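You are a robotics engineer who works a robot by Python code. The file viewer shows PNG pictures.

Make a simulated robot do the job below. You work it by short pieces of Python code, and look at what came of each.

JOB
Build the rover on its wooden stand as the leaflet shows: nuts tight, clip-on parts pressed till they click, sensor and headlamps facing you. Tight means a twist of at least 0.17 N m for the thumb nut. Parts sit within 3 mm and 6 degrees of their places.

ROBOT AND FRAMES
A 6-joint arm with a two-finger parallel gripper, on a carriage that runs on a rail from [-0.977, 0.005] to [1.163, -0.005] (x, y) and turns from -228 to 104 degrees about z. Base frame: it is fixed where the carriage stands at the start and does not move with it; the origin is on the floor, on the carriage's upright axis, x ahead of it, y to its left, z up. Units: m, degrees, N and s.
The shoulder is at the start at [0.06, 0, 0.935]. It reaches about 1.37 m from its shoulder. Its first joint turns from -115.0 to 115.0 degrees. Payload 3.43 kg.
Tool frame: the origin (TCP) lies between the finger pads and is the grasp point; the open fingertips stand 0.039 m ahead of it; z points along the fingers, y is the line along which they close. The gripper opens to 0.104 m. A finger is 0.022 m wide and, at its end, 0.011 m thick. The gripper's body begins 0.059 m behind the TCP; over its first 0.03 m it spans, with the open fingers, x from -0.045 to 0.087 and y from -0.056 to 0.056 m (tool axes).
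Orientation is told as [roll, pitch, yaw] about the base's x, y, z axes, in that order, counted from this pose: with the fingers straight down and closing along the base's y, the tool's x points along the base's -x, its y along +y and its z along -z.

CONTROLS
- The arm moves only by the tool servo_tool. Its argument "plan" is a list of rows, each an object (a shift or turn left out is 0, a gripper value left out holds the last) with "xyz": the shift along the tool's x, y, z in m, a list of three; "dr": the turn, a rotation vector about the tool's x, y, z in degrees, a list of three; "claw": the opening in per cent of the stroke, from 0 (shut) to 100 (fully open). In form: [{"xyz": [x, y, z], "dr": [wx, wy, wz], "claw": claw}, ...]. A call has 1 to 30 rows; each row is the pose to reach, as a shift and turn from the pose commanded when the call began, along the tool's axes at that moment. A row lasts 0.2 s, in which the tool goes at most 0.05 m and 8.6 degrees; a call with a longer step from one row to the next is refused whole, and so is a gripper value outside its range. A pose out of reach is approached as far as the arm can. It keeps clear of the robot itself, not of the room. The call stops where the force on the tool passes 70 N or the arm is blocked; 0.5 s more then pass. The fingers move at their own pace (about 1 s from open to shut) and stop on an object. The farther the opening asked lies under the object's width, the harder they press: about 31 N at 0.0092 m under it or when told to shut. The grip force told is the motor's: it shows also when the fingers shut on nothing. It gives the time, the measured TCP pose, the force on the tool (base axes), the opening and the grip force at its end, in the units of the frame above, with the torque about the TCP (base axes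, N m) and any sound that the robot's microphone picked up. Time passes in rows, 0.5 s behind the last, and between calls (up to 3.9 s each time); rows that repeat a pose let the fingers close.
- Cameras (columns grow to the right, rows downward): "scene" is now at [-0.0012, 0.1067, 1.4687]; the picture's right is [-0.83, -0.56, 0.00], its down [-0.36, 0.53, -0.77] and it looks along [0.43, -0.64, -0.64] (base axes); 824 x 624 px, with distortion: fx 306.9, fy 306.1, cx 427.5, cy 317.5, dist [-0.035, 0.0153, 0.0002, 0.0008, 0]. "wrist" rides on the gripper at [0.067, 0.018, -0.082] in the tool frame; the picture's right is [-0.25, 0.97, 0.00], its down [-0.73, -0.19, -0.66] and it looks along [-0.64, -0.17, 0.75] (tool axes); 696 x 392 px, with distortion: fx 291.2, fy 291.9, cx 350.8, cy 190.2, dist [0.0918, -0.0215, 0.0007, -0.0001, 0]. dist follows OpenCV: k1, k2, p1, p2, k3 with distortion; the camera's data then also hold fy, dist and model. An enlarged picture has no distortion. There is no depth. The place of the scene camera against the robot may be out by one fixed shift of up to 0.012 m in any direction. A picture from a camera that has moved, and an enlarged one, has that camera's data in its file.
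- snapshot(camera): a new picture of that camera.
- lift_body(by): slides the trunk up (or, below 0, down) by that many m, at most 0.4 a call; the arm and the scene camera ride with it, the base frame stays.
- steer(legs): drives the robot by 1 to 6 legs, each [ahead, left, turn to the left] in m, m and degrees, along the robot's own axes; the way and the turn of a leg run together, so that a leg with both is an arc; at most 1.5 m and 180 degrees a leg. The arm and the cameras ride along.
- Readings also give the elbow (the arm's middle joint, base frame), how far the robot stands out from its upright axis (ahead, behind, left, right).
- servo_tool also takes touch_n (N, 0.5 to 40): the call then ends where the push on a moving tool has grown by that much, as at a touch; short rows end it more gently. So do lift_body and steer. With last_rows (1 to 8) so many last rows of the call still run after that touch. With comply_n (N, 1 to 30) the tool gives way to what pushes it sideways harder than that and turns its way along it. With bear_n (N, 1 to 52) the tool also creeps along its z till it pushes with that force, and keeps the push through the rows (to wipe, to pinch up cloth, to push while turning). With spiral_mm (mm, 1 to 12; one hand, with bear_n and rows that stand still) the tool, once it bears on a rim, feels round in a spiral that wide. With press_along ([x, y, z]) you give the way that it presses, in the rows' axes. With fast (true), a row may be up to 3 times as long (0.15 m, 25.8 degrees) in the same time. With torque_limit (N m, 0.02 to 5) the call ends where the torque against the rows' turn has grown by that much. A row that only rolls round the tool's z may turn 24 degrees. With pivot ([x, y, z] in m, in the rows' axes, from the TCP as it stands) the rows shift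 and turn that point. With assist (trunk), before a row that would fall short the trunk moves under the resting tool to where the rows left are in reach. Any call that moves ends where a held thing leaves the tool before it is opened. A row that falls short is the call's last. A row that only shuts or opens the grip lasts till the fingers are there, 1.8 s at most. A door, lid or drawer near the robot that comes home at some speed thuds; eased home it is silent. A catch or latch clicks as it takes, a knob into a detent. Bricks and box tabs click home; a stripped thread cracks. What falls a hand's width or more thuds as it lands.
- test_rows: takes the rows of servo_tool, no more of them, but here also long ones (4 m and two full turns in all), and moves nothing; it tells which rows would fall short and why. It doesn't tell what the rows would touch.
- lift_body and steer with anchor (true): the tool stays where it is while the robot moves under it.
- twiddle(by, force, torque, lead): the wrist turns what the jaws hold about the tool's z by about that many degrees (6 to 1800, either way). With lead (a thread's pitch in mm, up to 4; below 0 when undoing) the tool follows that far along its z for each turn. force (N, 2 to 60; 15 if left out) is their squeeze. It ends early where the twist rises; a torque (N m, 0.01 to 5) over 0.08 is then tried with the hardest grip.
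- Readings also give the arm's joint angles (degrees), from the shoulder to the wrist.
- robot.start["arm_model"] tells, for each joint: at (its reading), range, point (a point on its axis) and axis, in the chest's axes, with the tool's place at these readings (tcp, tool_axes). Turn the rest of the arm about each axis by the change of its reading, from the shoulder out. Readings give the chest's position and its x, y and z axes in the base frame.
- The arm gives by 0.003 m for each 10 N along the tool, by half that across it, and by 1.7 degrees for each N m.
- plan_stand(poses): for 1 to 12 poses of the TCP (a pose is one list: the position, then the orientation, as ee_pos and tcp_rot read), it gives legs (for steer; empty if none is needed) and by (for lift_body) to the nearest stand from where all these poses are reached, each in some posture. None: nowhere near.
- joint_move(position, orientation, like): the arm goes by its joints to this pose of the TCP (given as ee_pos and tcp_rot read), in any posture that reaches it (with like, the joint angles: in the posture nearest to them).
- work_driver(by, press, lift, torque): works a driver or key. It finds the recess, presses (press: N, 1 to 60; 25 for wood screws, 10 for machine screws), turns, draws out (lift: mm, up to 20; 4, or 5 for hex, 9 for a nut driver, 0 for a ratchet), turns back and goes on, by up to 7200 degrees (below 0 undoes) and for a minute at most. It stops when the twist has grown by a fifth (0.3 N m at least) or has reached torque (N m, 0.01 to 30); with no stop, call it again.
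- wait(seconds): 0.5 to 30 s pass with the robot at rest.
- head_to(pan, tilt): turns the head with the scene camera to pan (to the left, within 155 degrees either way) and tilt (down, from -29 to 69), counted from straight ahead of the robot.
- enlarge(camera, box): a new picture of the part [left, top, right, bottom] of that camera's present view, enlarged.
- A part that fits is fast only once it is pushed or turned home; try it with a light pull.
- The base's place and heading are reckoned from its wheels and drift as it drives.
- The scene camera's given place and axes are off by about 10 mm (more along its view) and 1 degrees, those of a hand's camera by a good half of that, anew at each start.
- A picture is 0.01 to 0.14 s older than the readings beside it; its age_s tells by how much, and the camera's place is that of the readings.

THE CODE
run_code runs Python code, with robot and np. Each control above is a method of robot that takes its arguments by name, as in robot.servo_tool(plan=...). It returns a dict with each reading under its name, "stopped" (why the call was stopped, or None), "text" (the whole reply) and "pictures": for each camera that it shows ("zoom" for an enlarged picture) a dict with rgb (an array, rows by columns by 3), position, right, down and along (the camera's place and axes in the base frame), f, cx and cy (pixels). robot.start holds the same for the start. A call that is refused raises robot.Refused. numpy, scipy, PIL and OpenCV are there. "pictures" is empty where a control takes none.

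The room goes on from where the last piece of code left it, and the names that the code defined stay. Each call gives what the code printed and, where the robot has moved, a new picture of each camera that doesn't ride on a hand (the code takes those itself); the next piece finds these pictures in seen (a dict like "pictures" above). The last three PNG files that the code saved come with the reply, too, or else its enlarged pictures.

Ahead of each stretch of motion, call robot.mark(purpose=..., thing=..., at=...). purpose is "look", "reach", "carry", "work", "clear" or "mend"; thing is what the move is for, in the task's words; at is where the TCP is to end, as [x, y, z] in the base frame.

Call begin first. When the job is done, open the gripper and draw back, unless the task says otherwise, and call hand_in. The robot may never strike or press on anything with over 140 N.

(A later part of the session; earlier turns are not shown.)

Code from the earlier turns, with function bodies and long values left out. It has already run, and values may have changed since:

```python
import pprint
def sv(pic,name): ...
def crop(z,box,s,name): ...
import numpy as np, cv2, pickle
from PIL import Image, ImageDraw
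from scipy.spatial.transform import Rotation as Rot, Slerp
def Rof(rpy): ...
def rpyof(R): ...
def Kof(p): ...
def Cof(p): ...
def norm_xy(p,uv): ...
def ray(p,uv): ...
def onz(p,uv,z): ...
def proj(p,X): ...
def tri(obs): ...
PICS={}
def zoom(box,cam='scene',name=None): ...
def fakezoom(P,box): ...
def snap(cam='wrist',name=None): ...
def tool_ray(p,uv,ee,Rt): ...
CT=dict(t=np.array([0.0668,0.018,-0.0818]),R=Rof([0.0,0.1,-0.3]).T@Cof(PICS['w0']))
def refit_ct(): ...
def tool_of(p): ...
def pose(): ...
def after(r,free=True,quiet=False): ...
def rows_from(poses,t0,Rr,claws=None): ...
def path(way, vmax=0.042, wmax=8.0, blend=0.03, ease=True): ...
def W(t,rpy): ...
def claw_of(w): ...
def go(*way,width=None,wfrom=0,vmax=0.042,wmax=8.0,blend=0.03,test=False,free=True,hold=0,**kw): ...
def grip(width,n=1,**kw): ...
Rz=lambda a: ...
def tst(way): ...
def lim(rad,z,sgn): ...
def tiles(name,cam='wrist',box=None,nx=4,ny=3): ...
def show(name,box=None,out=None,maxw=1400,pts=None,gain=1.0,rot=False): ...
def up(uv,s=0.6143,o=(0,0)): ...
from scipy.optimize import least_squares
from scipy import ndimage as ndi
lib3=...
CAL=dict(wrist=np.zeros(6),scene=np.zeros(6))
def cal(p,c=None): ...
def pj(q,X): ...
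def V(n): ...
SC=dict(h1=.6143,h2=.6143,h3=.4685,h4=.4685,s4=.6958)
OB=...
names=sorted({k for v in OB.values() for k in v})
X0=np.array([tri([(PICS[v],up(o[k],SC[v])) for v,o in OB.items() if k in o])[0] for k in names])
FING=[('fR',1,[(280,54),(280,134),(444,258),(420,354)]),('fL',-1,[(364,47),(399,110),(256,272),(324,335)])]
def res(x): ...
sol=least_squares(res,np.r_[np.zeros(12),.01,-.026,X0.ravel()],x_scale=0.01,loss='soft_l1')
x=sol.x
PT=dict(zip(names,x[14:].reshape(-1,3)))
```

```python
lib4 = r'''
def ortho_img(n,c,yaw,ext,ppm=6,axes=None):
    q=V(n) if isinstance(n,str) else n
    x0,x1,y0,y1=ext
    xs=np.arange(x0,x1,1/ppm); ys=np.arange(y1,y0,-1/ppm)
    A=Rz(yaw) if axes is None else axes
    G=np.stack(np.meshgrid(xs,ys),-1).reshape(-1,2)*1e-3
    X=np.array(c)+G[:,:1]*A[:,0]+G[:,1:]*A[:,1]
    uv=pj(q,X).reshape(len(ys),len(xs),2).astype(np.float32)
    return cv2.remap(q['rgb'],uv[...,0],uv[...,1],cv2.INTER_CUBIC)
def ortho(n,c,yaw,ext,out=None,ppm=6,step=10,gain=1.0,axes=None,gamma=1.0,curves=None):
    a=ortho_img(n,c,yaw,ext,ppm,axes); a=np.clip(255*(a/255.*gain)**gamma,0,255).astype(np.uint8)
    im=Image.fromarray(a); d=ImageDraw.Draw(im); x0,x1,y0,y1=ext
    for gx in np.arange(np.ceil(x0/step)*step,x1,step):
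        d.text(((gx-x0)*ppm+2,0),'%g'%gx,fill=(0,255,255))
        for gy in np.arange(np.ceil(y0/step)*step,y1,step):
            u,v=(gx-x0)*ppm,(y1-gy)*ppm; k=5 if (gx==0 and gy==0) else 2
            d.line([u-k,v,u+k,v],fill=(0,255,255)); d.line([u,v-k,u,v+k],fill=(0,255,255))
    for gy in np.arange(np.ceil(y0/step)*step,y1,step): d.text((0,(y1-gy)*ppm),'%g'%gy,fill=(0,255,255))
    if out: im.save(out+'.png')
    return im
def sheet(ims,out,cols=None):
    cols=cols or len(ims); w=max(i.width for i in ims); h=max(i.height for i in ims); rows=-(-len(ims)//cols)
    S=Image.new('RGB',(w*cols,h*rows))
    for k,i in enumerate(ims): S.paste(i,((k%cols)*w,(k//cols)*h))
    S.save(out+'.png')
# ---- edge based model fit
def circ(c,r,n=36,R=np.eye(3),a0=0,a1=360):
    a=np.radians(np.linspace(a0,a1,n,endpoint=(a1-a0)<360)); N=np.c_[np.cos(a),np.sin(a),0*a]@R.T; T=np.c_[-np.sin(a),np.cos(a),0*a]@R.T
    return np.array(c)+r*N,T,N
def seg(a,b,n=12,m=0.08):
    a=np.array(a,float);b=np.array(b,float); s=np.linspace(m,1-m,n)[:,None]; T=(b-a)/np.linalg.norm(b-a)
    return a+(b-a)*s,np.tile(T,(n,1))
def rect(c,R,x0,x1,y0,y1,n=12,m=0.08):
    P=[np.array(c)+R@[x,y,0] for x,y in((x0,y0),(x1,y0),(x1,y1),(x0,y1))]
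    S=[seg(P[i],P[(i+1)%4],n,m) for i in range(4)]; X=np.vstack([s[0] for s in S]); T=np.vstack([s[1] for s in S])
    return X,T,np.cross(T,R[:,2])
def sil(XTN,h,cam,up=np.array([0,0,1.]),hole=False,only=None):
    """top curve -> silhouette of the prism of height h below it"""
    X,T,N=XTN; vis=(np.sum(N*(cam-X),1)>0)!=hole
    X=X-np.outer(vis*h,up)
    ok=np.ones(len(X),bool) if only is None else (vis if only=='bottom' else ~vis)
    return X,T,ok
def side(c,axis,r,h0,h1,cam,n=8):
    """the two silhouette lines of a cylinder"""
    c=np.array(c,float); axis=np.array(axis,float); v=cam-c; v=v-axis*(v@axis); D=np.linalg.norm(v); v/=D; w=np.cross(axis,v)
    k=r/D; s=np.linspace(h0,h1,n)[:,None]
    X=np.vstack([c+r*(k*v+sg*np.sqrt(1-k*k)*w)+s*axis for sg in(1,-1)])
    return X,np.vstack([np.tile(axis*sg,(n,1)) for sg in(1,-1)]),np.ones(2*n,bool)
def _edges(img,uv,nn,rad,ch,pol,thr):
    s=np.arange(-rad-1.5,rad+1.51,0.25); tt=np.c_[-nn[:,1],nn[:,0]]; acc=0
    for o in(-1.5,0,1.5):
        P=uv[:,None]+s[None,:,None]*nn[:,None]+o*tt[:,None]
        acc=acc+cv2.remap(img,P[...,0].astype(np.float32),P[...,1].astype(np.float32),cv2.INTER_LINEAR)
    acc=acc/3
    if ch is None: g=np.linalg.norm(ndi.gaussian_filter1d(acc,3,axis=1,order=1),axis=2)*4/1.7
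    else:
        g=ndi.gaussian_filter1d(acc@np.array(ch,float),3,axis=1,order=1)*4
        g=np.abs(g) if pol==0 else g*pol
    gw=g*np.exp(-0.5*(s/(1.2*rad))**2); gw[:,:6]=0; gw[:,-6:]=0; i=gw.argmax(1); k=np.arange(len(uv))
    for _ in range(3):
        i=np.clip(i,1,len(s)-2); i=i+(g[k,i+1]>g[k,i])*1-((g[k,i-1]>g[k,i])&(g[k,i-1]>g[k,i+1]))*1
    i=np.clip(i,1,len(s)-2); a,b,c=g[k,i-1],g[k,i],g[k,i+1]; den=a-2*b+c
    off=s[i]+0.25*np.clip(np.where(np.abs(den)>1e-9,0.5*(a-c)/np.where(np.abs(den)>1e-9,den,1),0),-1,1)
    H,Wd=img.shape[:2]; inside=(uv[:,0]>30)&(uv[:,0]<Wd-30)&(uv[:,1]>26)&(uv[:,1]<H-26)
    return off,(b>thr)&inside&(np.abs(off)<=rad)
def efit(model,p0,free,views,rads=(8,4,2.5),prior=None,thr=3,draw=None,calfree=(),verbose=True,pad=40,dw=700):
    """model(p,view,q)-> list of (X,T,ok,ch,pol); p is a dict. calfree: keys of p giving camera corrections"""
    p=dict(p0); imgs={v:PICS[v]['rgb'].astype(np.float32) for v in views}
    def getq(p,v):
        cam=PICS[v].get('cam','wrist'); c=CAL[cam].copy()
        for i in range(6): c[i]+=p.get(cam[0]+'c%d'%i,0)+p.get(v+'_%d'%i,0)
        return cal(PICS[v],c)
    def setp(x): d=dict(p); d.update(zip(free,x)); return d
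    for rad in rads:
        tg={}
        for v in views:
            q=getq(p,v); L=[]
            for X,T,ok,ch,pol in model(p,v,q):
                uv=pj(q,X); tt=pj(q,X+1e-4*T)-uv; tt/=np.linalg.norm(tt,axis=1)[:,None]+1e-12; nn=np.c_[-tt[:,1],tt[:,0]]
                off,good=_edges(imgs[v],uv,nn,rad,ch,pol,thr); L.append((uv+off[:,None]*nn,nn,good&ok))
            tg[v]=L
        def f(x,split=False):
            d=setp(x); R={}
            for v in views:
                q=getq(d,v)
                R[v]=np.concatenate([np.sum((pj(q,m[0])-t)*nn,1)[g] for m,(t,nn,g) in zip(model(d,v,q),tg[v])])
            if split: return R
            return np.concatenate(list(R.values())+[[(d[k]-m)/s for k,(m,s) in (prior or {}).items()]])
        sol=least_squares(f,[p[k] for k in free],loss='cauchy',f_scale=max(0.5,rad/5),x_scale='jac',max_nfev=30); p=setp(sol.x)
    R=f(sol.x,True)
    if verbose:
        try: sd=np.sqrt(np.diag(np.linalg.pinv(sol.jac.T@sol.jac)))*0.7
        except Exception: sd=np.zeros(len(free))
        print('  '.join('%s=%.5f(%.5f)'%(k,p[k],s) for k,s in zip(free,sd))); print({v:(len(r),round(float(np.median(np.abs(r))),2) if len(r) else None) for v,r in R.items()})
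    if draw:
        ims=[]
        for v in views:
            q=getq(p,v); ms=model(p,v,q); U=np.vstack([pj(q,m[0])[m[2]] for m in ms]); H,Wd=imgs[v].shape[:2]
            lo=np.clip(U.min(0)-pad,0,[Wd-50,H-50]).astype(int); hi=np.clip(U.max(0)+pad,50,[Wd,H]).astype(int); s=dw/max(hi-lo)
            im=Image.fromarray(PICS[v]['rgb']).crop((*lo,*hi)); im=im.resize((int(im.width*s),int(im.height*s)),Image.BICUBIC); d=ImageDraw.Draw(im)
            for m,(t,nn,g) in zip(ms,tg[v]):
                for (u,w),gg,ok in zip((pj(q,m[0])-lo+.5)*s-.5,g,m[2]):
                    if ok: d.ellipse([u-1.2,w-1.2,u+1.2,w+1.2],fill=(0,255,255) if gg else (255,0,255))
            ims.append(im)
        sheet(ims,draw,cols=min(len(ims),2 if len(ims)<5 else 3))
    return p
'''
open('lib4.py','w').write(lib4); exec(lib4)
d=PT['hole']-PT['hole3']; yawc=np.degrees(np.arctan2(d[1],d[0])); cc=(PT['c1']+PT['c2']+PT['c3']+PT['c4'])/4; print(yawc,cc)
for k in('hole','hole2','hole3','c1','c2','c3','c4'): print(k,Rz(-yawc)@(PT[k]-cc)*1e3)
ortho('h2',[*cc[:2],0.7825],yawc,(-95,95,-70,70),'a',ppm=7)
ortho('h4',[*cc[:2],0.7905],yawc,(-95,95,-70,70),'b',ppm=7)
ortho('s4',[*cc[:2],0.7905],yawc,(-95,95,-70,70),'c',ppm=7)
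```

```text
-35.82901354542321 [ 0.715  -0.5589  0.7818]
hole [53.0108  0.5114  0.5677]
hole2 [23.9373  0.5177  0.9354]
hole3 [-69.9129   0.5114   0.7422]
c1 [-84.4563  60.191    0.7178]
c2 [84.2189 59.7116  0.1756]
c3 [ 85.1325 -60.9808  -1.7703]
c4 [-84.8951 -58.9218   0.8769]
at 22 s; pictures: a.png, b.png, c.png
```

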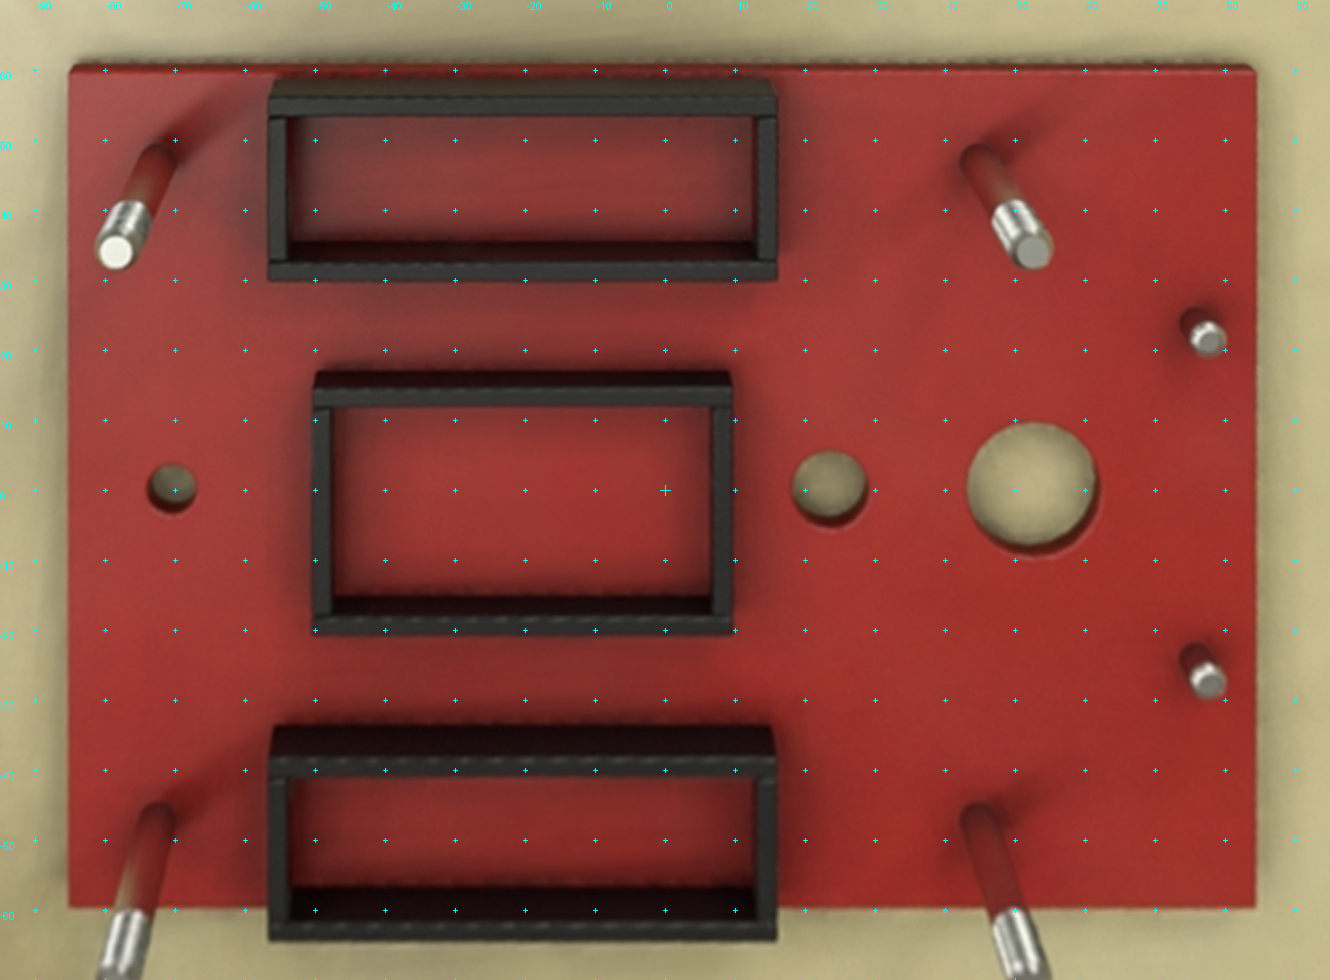

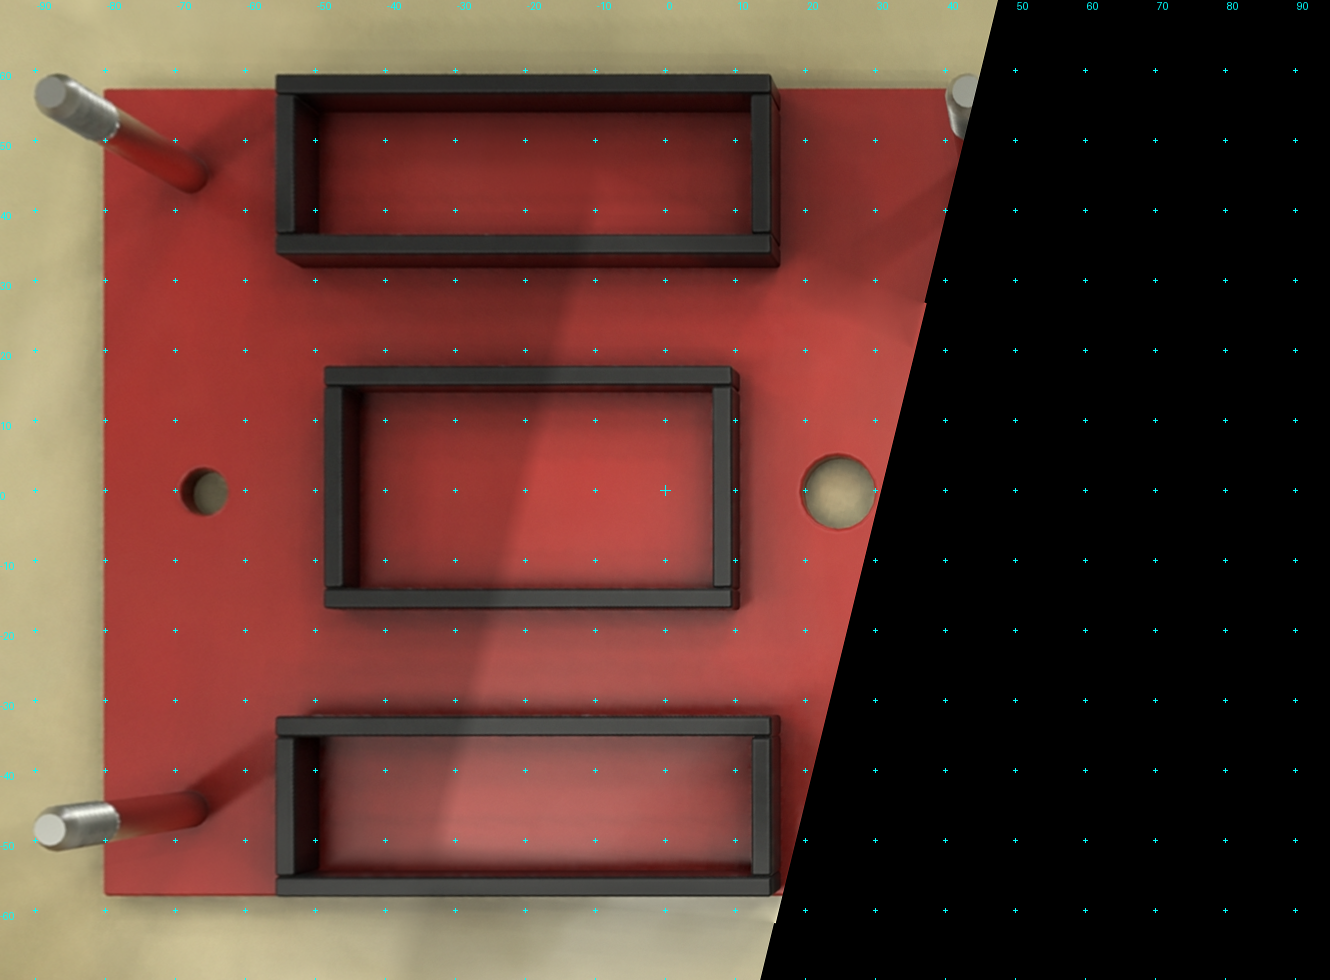

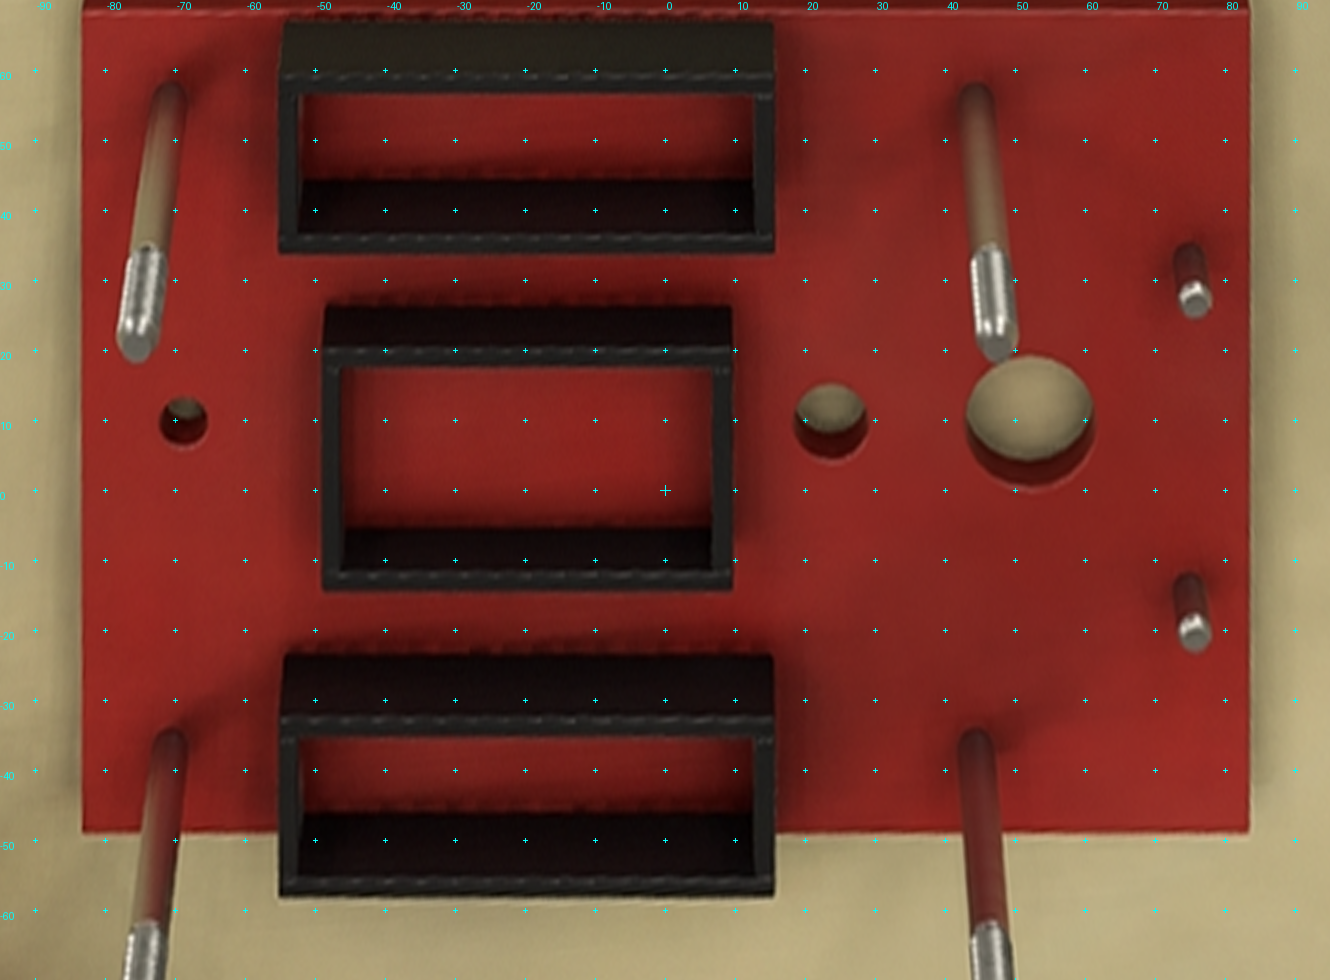

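```python
G=[0,1,0];RC=[1,0,0];BC=[0,0,1];GR=[1/3]*3
def poseR(p,k=''): return Rot.from_euler('xyz',[p.get(k+'rx',0),p.get(k+'ry',0),p[k+'yaw']],degrees=True).as_matrix()
def chassis(p,v,q,frames=True,outline=True,holes=(0,1,2)):
    R=poseR(p); c=np.array([p['x'],p['y'],p['z']]); cam=q['position']; u=R[:,2]; L=[]
    if outline: L.append((*sil(rect(c,R,-p['L'],p['L'],-p['Wd'],p['Wd'],24,0.03),p['th'],cam,u),G,1))
    for i,(hx,hr) in enumerate(((p['h1'],p['r1']),(p['h2'],p['r2']),(p['h3'],p['r3']))):
        if i in holes: L.append((*sil(circ(c+R@[hx,0,0],hr,30,R),p['th'],cam,u,hole=True,only='top'),G,-1))
    if frames:
      for fy,a,b,h in((0,p['ba'],p['bb'],p['bh']),(p['my'],p['ma'],p['mb'],p['mh']),(-p['my'],p['ma'],p['mb'],p['mh'])):
        c2=c+R@[p['fx'],fy,h]; w=p['wall']
        L.append((*sil(rect(c2,R,-a,a,-b,b,10),h,cam,u,only='top'),RC,1))
        L.append((*sil(rect(c2,R,-a+w,a-w,-b+w,b-w,10,0.15),h,cam,u,hole=True,only='top'),RC,-1))
    return L
pc=dict(x=cc[0],y=cc[1],z=0.7825,yaw=yawc,L=.085,Wd=.06,th=.003,h1=-.07,r1=.0035,h2=.024,r2=.0055,h3=.053,r3=.0095,ba=.0291,bb=.0171,bh=.007,my=.045,ma=.0353,mb=.0127,mh=.008,fx=-.02,wall=.0025)
for i in range(6): pc['wc%d'%i]=0;pc['sc%d'%i]=0
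geo=['L','Wd','th','h1','r1','h2','r2','h3','r3','ba','bb','bh','my','ma','mb','mh','fx','wall']
wc=['wc%d'%i for i in range(6)]; sc=['sc%d'%i for i in range(6)]
pri={k:(0,0.0003) for k in wc[:3]}; pri.update({k:(0,0.003) for k in sc[:3]})
pc2=efit(chassis,pc,['x','y','z','yaw']+geo+wc+sc,['h1','h2','h3','h4','s4'],prior=pri,draw='a')
```

```text
x=0.71482(0.00012)  y=-0.55830(0.00007)  z=0.78401(0.00052)  yaw=-35.91439(0.10766)  L=0.08470(0.00008)  Wd=0.05948(0.00007)  th=0.00343(0.00014)  h1=-0.06954(0.00009)  r1=0.00319(0.00006)  h2=0.02404(0.00009)  r2=0.00517(0.00005)  h3=0.05294(0.00010)  r3=0.00932(0.00007)  ba=0.02953(0.00004)  bb=0.01772(0.00004)  bh=0.00592(0.00011)  my=0.04582(0.00006)  ma=0.03551(0.00004)  mb=0.01309(0.00004)  mh=0.00791(0.00010)  fx=-0.01991(0.00003)  wall=0.00334(0.00005)  wc0=0.00008(0.00022)  wc1=0.00172(0.00037)  wc2=0.00001(0.00021)  wc3=0.00335(0.00036)  wc4=-0.00053(0.00121)  wc5=0.00098(0.00142)  sc0=-0.00014(0.00115)  sc1=-0.00295(0.00103)  sc2=0.00059(0.00055)  sc3=-0.00214(0.00121)  sc4=0.00110(0.00169)  sc5=0.00091(0.00139)
{'h1': (260, 0.16), 'h2': (250, 0.24), 'h3': (201, 0.69), 'h4': (170, 0.23), 's4': (238, 0.11)}
at 22 s; pictures: none, as the robot has not moved
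```

```python
def adopt(p):
    for i in range(6):
        CAL['wrist'][i]+=p.get('wc%d'%i,0); CAL['scene'][i]+=p.get('sc%d'%i,0)
        if 'wc%d'%i in p: p['wc%d'%i]=0
        if 'sc%d'%i in p: p['sc%d'%i]=0
adopt(pc2)
cs=np.array([0.521,-0.61,0.824])
ims=[ortho(n,cs,90,(-100,90,-70,70),ppm=4) for n in('h1','h3','s4','s3')]
sheet(ims,'a',2)
show('h3',(1550,1050,2150,1300),'b'); show('s4',(1000,130,1300,350),'c',maxw=900)
```

```text
b scale 2.3333 box (1550, 1050, 2150, 1300) (1487, 2988, 3)
c scale 3.0 box (1000, 130, 1300, 350) (1197, 2012, 3)
at 22 s; pictures: a.png, b.png, c.png
```

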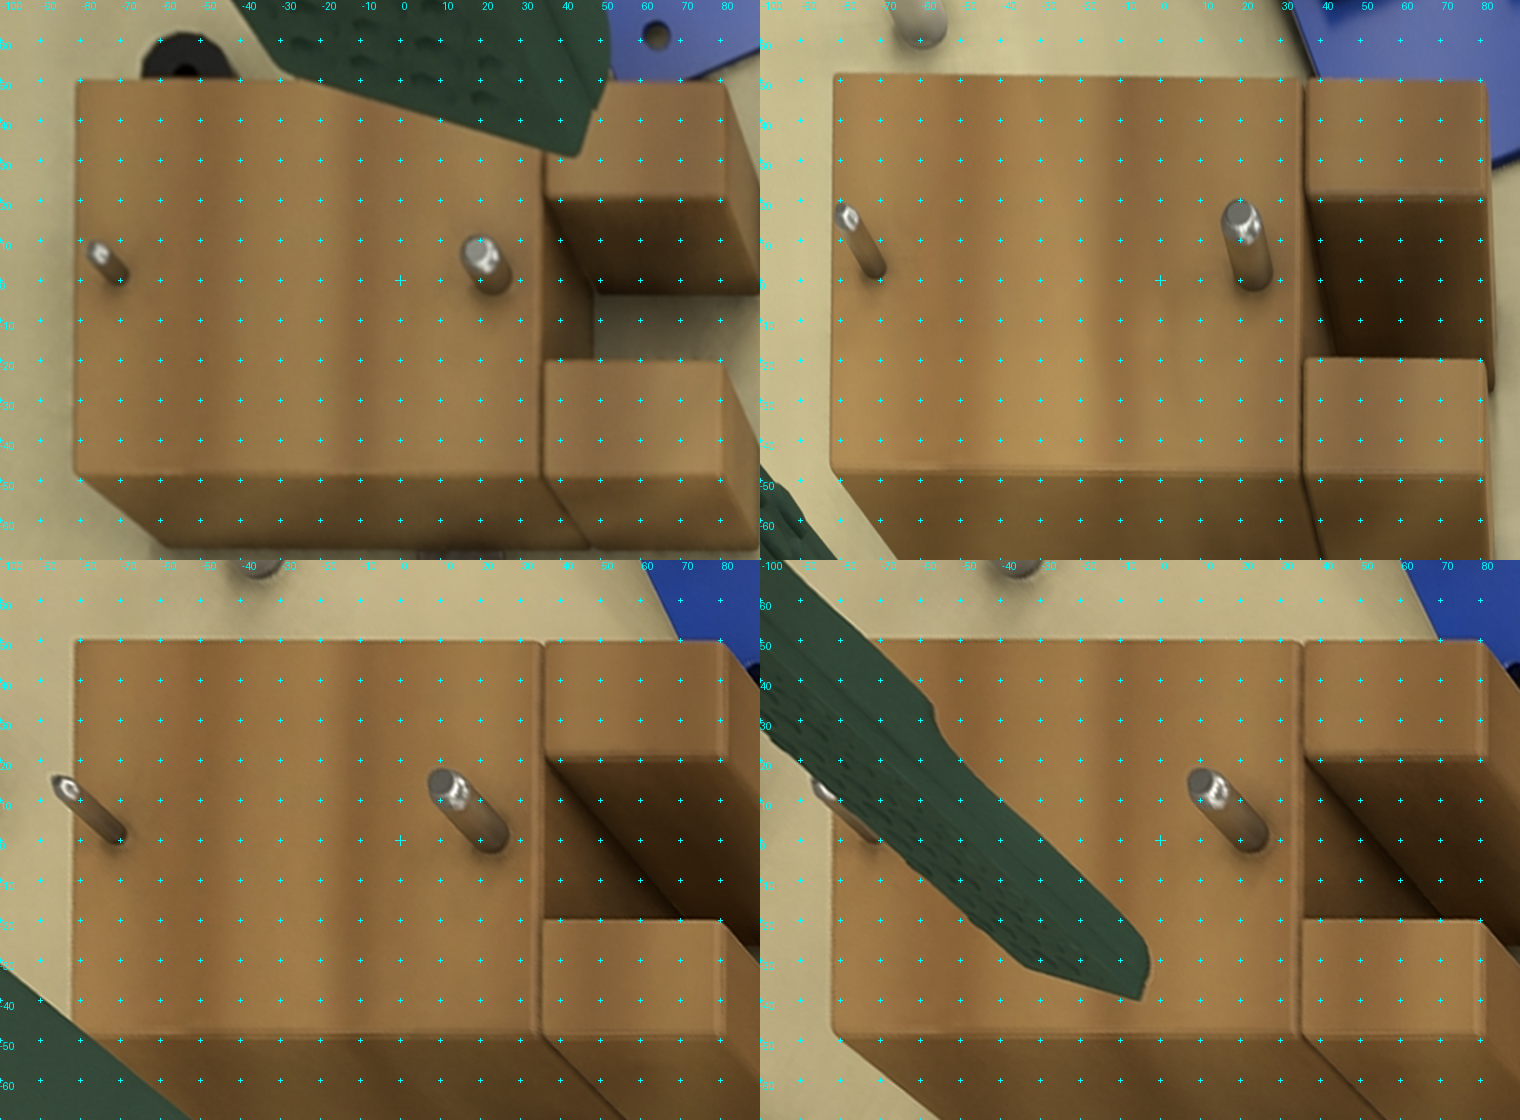

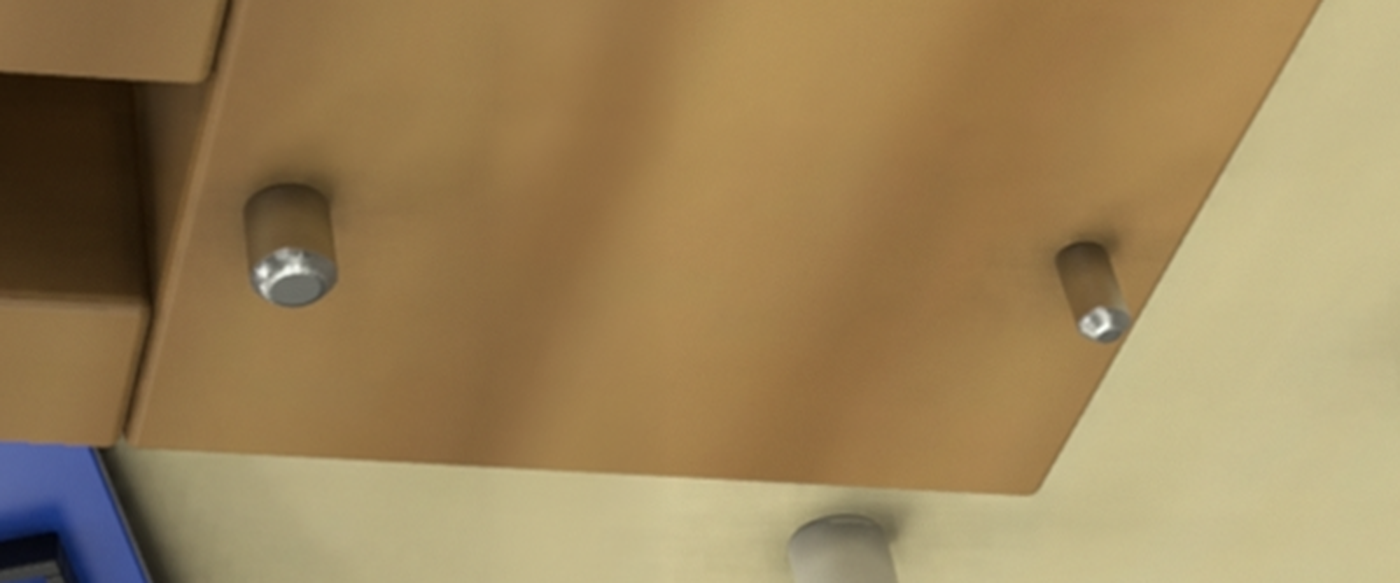

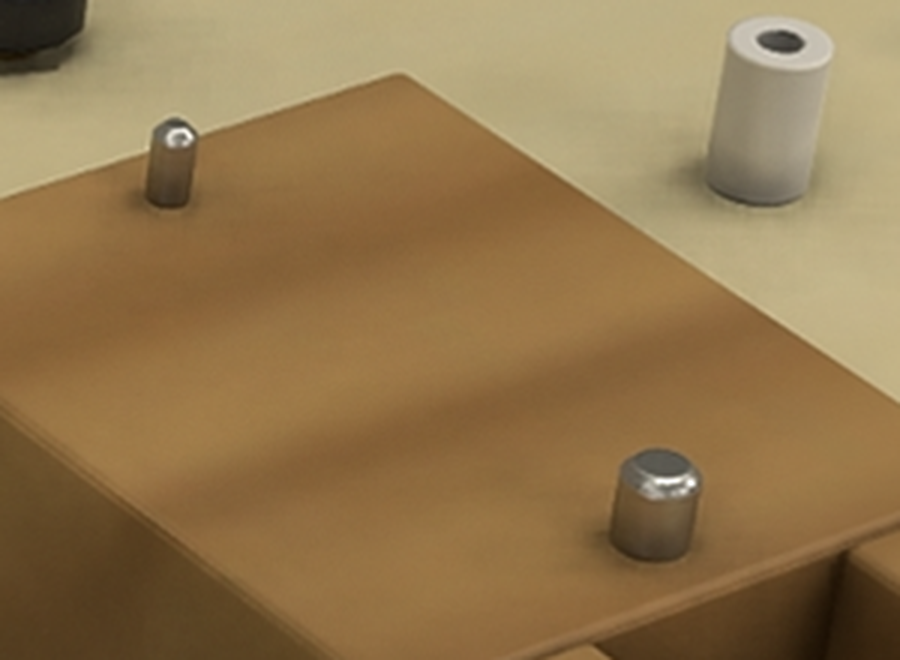

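```python
WID=dict(h1=.1043,h2=.1043,h3=.0847,h4=.0847)
def stand(p,v,q):
    R=poseR(p,'s'); c=np.array([p['sx'],p['sy'],p['sz']]); cam=q['position']; L=[]
    L.append((*sil(rect(c,R,-p['sL'],p['sL'],-p['sW'],p['sW'],16,0.04),0.045,cam,only='top'),None,0))
    for hx,r_ in((p['h2'],p['sr2']),(p['h1'],p['sr1'])):
        L.append((*side(c+R@[hx,0,0],[0,0,1],r_,0.003,0.009,cam,5),None,0))
    return L
def fingers(p,v,q):
    if PICS[v].get('cam')=='scene' or v not in WID: return []
    t,Rt_=tool_of(PICS[v]); L=[]
    for sg in(1,-1):
        y=sg*(WID[v]/2+p['fo']); P=lambda x,z:t+Rt_@[x,y,z]
        for a,b in((P(-p['hw'],0.039),P(p['hw'],0.039)),(P(-p['hw'],-0.025),P(-p['hw'],0.037))):
            X,T=seg(a,b,10,0.15); L.append((X,T,np.ones(10,bool),None,0))
    return L
def joint(p,v,q): return chassis(p,v,q,frames=False)+stand(p,v,q)+fingers(p,v,q)
pj0=dict(pc2); pj0.update(sx=0.5203,sy=-0.611,sz=0.824,syaw=89.8,sL=.082,sW=.05,sr1=.003,sr2=.005,hw=.0101,fo=0)
fr=['x','y','z','yaw','L','Wd','th','h1','r1','h2','r2','h3','r3','sx','sy','sz','syaw','sL','sW','sr1','sr2','hw']+wc+sc
pri={k:(0,0.003) for k in sc[:3]}
pj1=efit(joint,pj0,fr,['h1','h2','h3','h4','s4'],rads=(12,6,3),prior=pri)
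VV=['h1','h2','h3','h4']; ex=[v+'_%d'%i for v in VV for i in range(6)]
```

```text
x=0.71499(0.00007)  y=-0.55852(0.00005)  z=0.78338(0.00021)  yaw=-35.69860(0.04729)  L=0.08476(0.00006)  Wd=0.05952(0.00005)  th=0.00388(0.00016)  h1=-0.06961(0.00009)  r1=0.00321(0.00006)  h2=0.02421(0.00007)  r2=0.00531(0.00005)  h3=0.05310(0.00009)  r3=0.00951(0.00006)  sx=0.52111(0.00018)  sy=-0.61143(0.00016)  sz=0.82422(0.00029)  syaw=89.90093(0.08048)  sL=0.08131(0.00018)  sW=0.04970(0.00030)  sr1=0.00296(0.00005)  sr2=0.00497(0.00005)  hw=0.01103(0.00016)  wc0=0.00002(0.00011)  wc1=-0.00084(0.00014)  wc2=0.00011(0.00010)  wc3=-0.00133(0.00026)  wc4=0.00196(0.00056)  wc5=-0.00380(0.00050)  sc0=0.00077(0.00079)  sc1=0.00325(0.00085)  sc2=-0.00034(0.00051)  sc3=0.00347(0.00104)  sc4=-0.00177(0.00107)  sc5=-0.00336(0.00076)
{'h1': (223, 0.24), 'h2': (204, 0.28), 'h3': (166, 0.44), 'h4': (96, 0.54), 's4': (169, 0.1)}
at 22 s; pictures: none, as the robot has not moved
```

```python
adopt(pj1); print(CAL)
Rc=poseR(pj1); cch=np.array([pj1['x'],pj1['y'],pj1['z']])
g=cch+Rc@[-0.008,0,0]; g[2]=pj1['z']+0.039+0.002
robot.mark(purpose="reach",thing="red chassis plate",at=list(g))
go(W(g+[0,0,0.035],pj1['yaw']+180),W(g,pj1['yaw']+180),width=0.079,vmax=0.025,blend=0.02)
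print(g)
tiles('h5',box=(100,0,600,260),nx=4,ny=3); show('h5')
zoom([410,290,490,370],'scene','a')
```

```text
{'wrist': array([-0.0045,  0.0014, -0.0053,  0.0163,  0.0022,  0.002 ]), 'scene': array([-0.0034,  0.0002,  0.0024, -0.0058,  0.0094, -0.0199])}
t 23.3 pos [ 0.709  -0.5538  0.8254] rpy [  0.12  -0.07 144.24] F [0.0, 0.1, -0.8] T [0.01, 0.0, -0.01] w 0.0788 gf 0.0 J [2.2, 14.7, 0.0, 130.5, -0.2, 34.8, 106.7] stop None ["joints allow a turn about the tool's z of: [60.0, -280.0]"]
[ 0.7085 -0.5539  0.8244]
h5 scale 0.6734 box (0, 0, 2079, 1109) (1109, 2079, 3)
at 23 s; pictures: scene, h5.png, a.png
```

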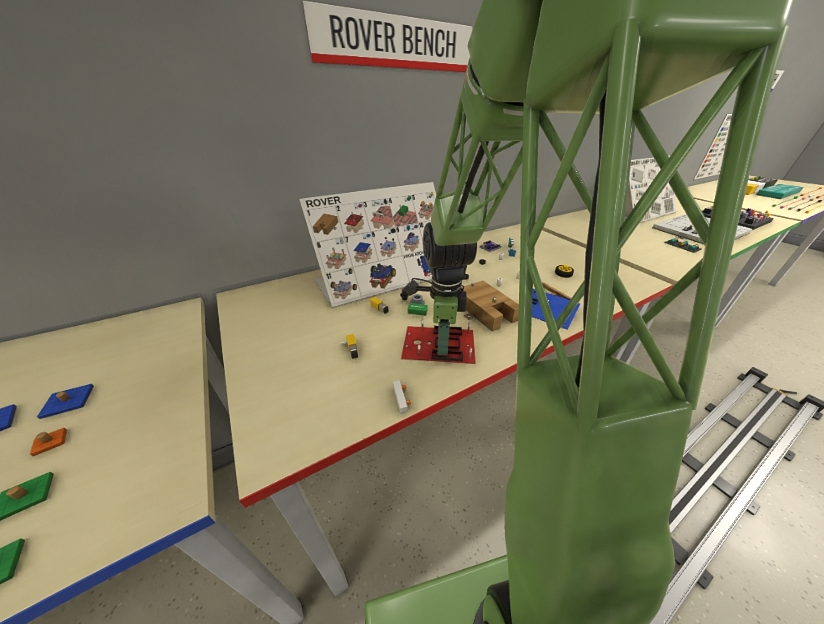

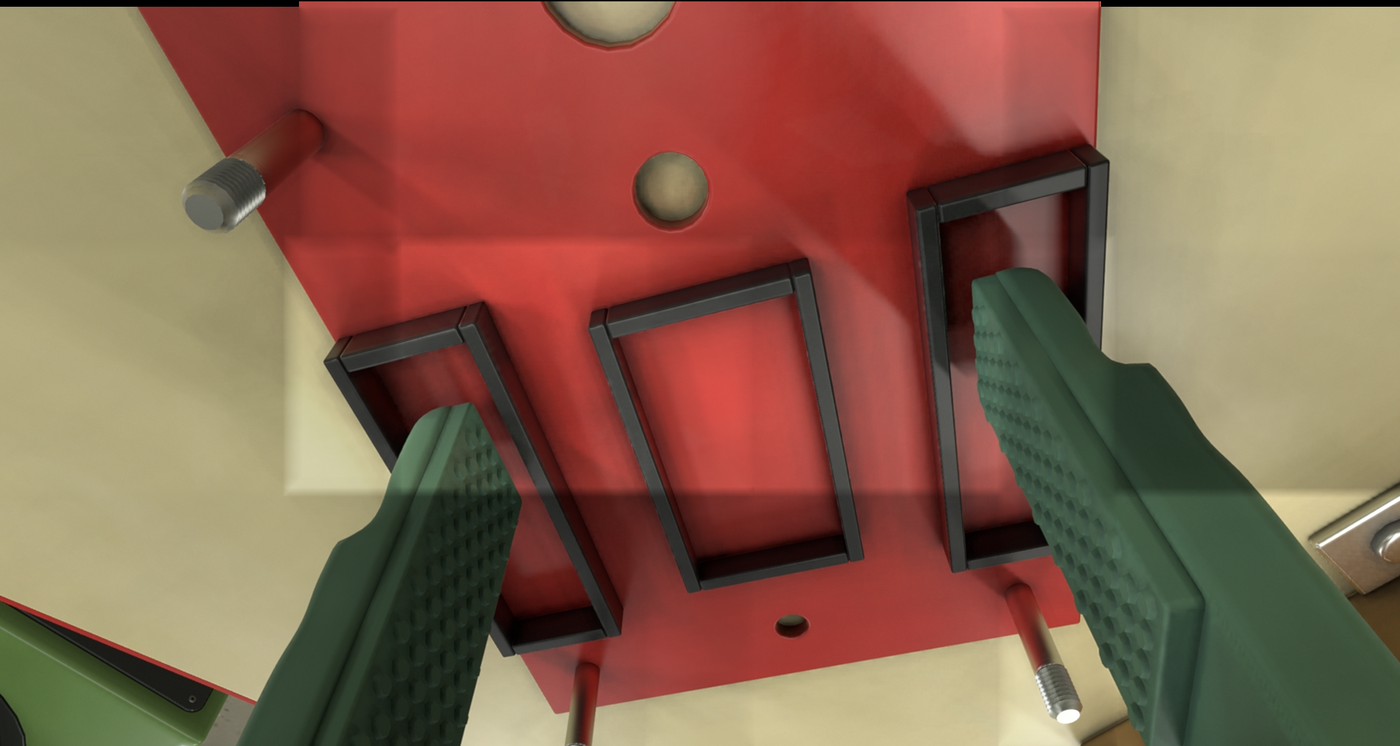

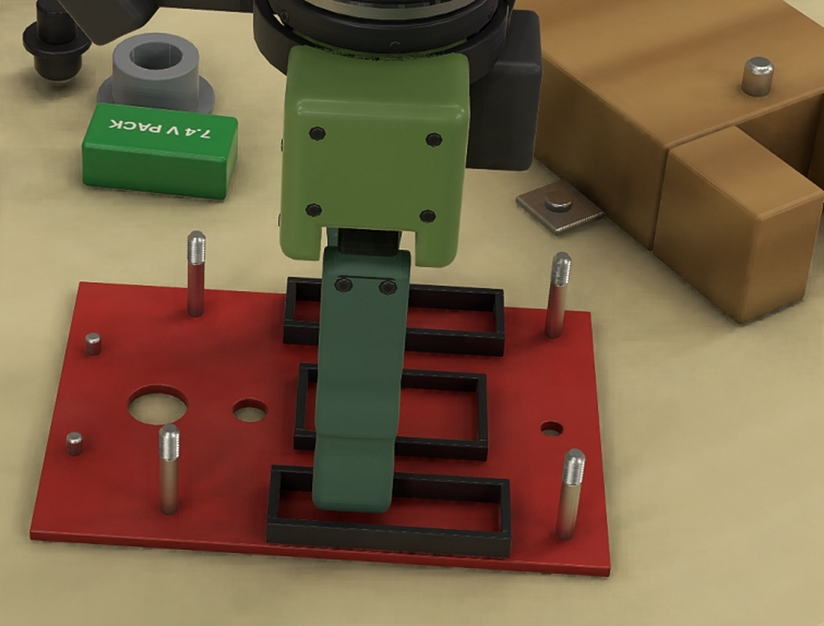

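```python
WID['h5']=.0788
def joint(p,v,q): return chassis(p,v,q,frames=False)+(stand(p,v,q) if v!='h5' else [])+fingers(p,v,q)
pj2=efit(joint,pj1,fr,['h1','h2','h3','h4','h5','s4'],rads=(10,5,3),prior=pri)
adopt(pj2); print(CAL)
t,R=pose()
robot.mark(purpose="reach",thing="red chassis plate",at=list(t-[0,0,0.001]))
r=robot.servo_tool(plan=[dict(xyz=[0,0,0.0012]),dict(xyz=[0,0,0.0012],claw=claw_of(0.058))]); after(r,False)
```

```text
x=0.71504(0.00007)  y=-0.55839(0.00004)  z=0.78394(0.00012)  yaw=-35.66344(0.04630)  L=0.08459(0.00004)  Wd=0.05951(0.00004)  th=0.00367(0.00015)  h1=-0.06948(0.00008)  r1=0.00328(0.00006)  h2=0.02400(0.00008)  r2=0.00519(0.00005)  h3=0.05302(0.00009)  r3=0.00947(0.00007)  sx=0.52126(0.00018)  sy=-0.61135(0.00016)  sz=0.82444(0.00029)  syaw=89.97462(0.07291)  sL=0.08123(0.00017)  sW=0.04963(0.00030)  sr1=0.00298(0.00005)  sr2=0.00491(0.00008)  hw=0.01110(0.00014)  wc0=0.00004(0.00010)  wc1=0.00004(0.00013)  wc2=0.00005(0.00009)  wc3=-0.00011(0.00029)  wc4=-0.00009(0.00054)  wc5=-0.00017(0.00048)  sc0=0.00004(0.00077)  sc1=-0.00071(0.00077)  sc2=0.00109(0.00045)  sc3=-0.00057(0.00097)  sc4=0.00009(0.00104)  sc5=-0.00001(0.00072)
{'h1': (220, 0.28), 'h2': (201, 0.33), 'h3': (164, 0.66), 'h4': (96, 0.31), 'h5': (71, 0.68), 's4': (170, 0.1)}
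{'wrist': array([-0.0044,  0.0015, -0.0053,  0.0162,  0.0021,  0.0018]), 'scene': array([-0.0033, -0.0005,  0.0035, -0.0063,  0.0095, -0.0199])}
t 23.9 pos [ 0.7083 -0.5538  0.823 ] rpy [ -0.01  -0.05 144.28] F [-0.2, -0.5, 0.6] T [-0.11, -0.13, -0.07] w 0.072 gf 31.1 J [2.2, 14.8, 0.0, 130.6, -0.2, 34.6, 106.7] stop None ["joints allow a turn about the tool's z of: [60.0, -280.0]"]
at 24 s; pictures: scene
```

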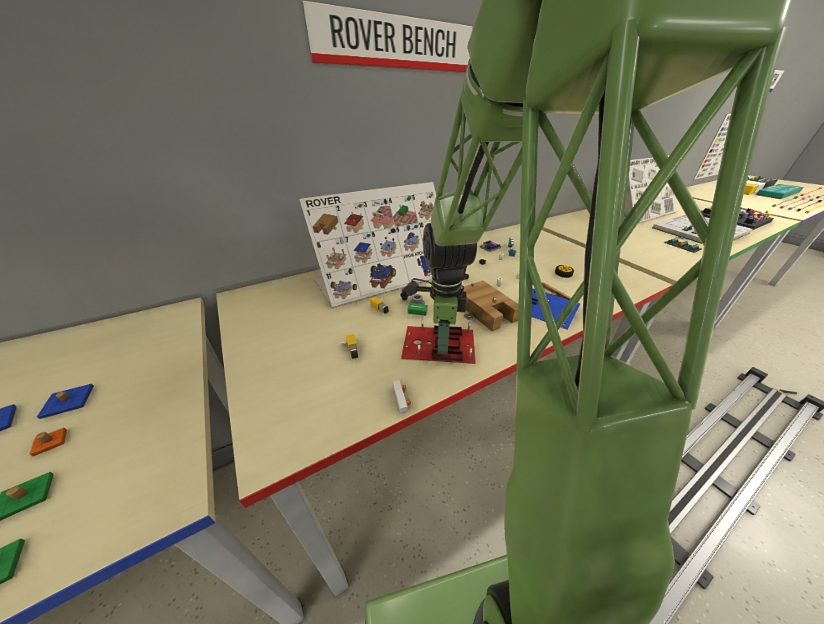

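```python
lib5 = r'''
CMD=list(pose())
def send(P,claws=None,**kw):
    """P: absolute poses; sent relative to the tracked commanded pose"""
    P=list(P); claws=list(claws) if claws is not None else [None]*len(P)
    while P:
        n=len(P) if len(P)<=30 else min(30,(len(P)+1)//2)
        r=robot.servo_tool(plan=rows_from(P[:n],CMD[0],CMD[1],claws[:n]),**kw)
        CMD[:]=P[n-1]; P=P[n:]; claws=claws[n:]
        if r['stopped']: break
    return r
def sync(a=1.0):
    t,R=pose(); CMD[0]=CMD[0]+a*(t-CMD[0]); CMD[1]=Rot.from_rotvec(a*Rot.from_matrix(R@CMD[1].T).as_rotvec()).as_matrix()@CMD[1]
def go(*way,width=None,wfrom=0,vmax=0.042,wmax=8.0,blend=0.03,test=False,free=True,hold=0,slow=None,**kw):
    P=path([tuple(CMD)]+list(way),vmax,wmax,blend)
    if slow is not None: P+=path([P[-1],slow[0]],slow[1],wmax,0,ease=False)
    P=P+[P[-1]]*hold
    wf=wfrom if wfrom>=0 else len(P)+wfrom
    cl=[claw_of(width) if (width is not None and i>=wf) else None for i in range(len(P))]
    if test:
        rows=rows_from(P,CMD[0],CMD[1],cl); idx=sorted(set(np.linspace(0,len(rows)-1,min(30,len(rows))).astype(int)))
        print(len(rows),robot.test_rows(plan=[rows[i] for i in idx])['text']); return
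    r=send(P,cl,**kw); after(r,free and not r['stopped'])
    t,R=pose(); print('   meas-cmd mm',np.round((t-CMD[0])*1e3,2),'deg',np.round(Rot.from_matrix(R@CMD[1].T).as_rotvec(degrees=True),2))
    if r['stopped'] or 'bear_n' in kw or 'comply_n' in kw: sync(1.0)
    elif free: sync(0.25)
    return r
def Hm(t,R): M=np.eye(4); M[:3,:3]=R; M[:3,3]=t; return M
def tR(M): return M[:3,3].copy(),M[:3,:3].copy()
inv=np.linalg.inv
'''
open('lib5.py','w').write(lib5); exec(lib5)
t,R=pose()
inh=inv(Hm(t,R))@Hm([pj2['x'],pj2['y'],pj2['z']],poseR(pj2))
ROV=Hm([pj2['sx'],pj2['sy'],pj2['sz']+0.0032],Rz(pj2['syaw']))   # chassis top centre when seated
tp,Rp=tR(ROV@inv(inh)); print(tp,rpyof(Rp))
robot.mark(purpose="carry",thing="red chassis plate",at=list(tp))
way=[W(t+[0,0,0.075],R),W(tp+[0,0,0.035],Rp),W(tp+[0,0,0.020],Rp)]
go(*way,test=True)
go(*way,vmax=0.035)
tiles('h6',box=(100,0,600,260),nx=4,ny=3); show('h6')
tiles('s6','scene',box=(430,250,560,350),nx=1,ny=1); show('s6',maxw=1000)
```

```text
[ 0.5214 -0.6195  0.8667] [ -0.009   -0.053  -90.0801]
19 would fall short: row 13, 14, 15, 16, 17, 18, 19 (row 13: the arm would meet the robot's body; short by 0.005 m and 3.0 degrees; the last pose is in reach with the trunk moved by 0.2 m; with assist the robot looks for a place from which the rows are in reach)
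t 27.0 pos [ 0.5875 -0.5956  0.9006] rpy [  -0.17   -0.27 -134.33] F [0.6, 0.4, -2.7] T [0.0, 0.05, 0.0] w 0.072 gf 30.8 J [11.7, 15.9, 0.0, 115.7, -0.3, 48.1, 15.9] stop None ["out of reach, approached as far as the arm can: row 14 (row 14: the arm would meet the robot's body; short by 0.007 m and 5.0 degrees)", "joints allow a turn about the tool's z of: [150.0, -180.0]"]
   meas-cmd mm [66.11 23.87 13.9 ] deg [ -0.14   0.24 -44.25]
h6 scale 0.6734 box (0, 0, 2079, 1109) (1109, 2079, 3)
s6 scale 1.2804 box (0, 0, 781, 602) (602, 781, 3)
at 27 s; pictures: scene, h6.png, s6.png
```

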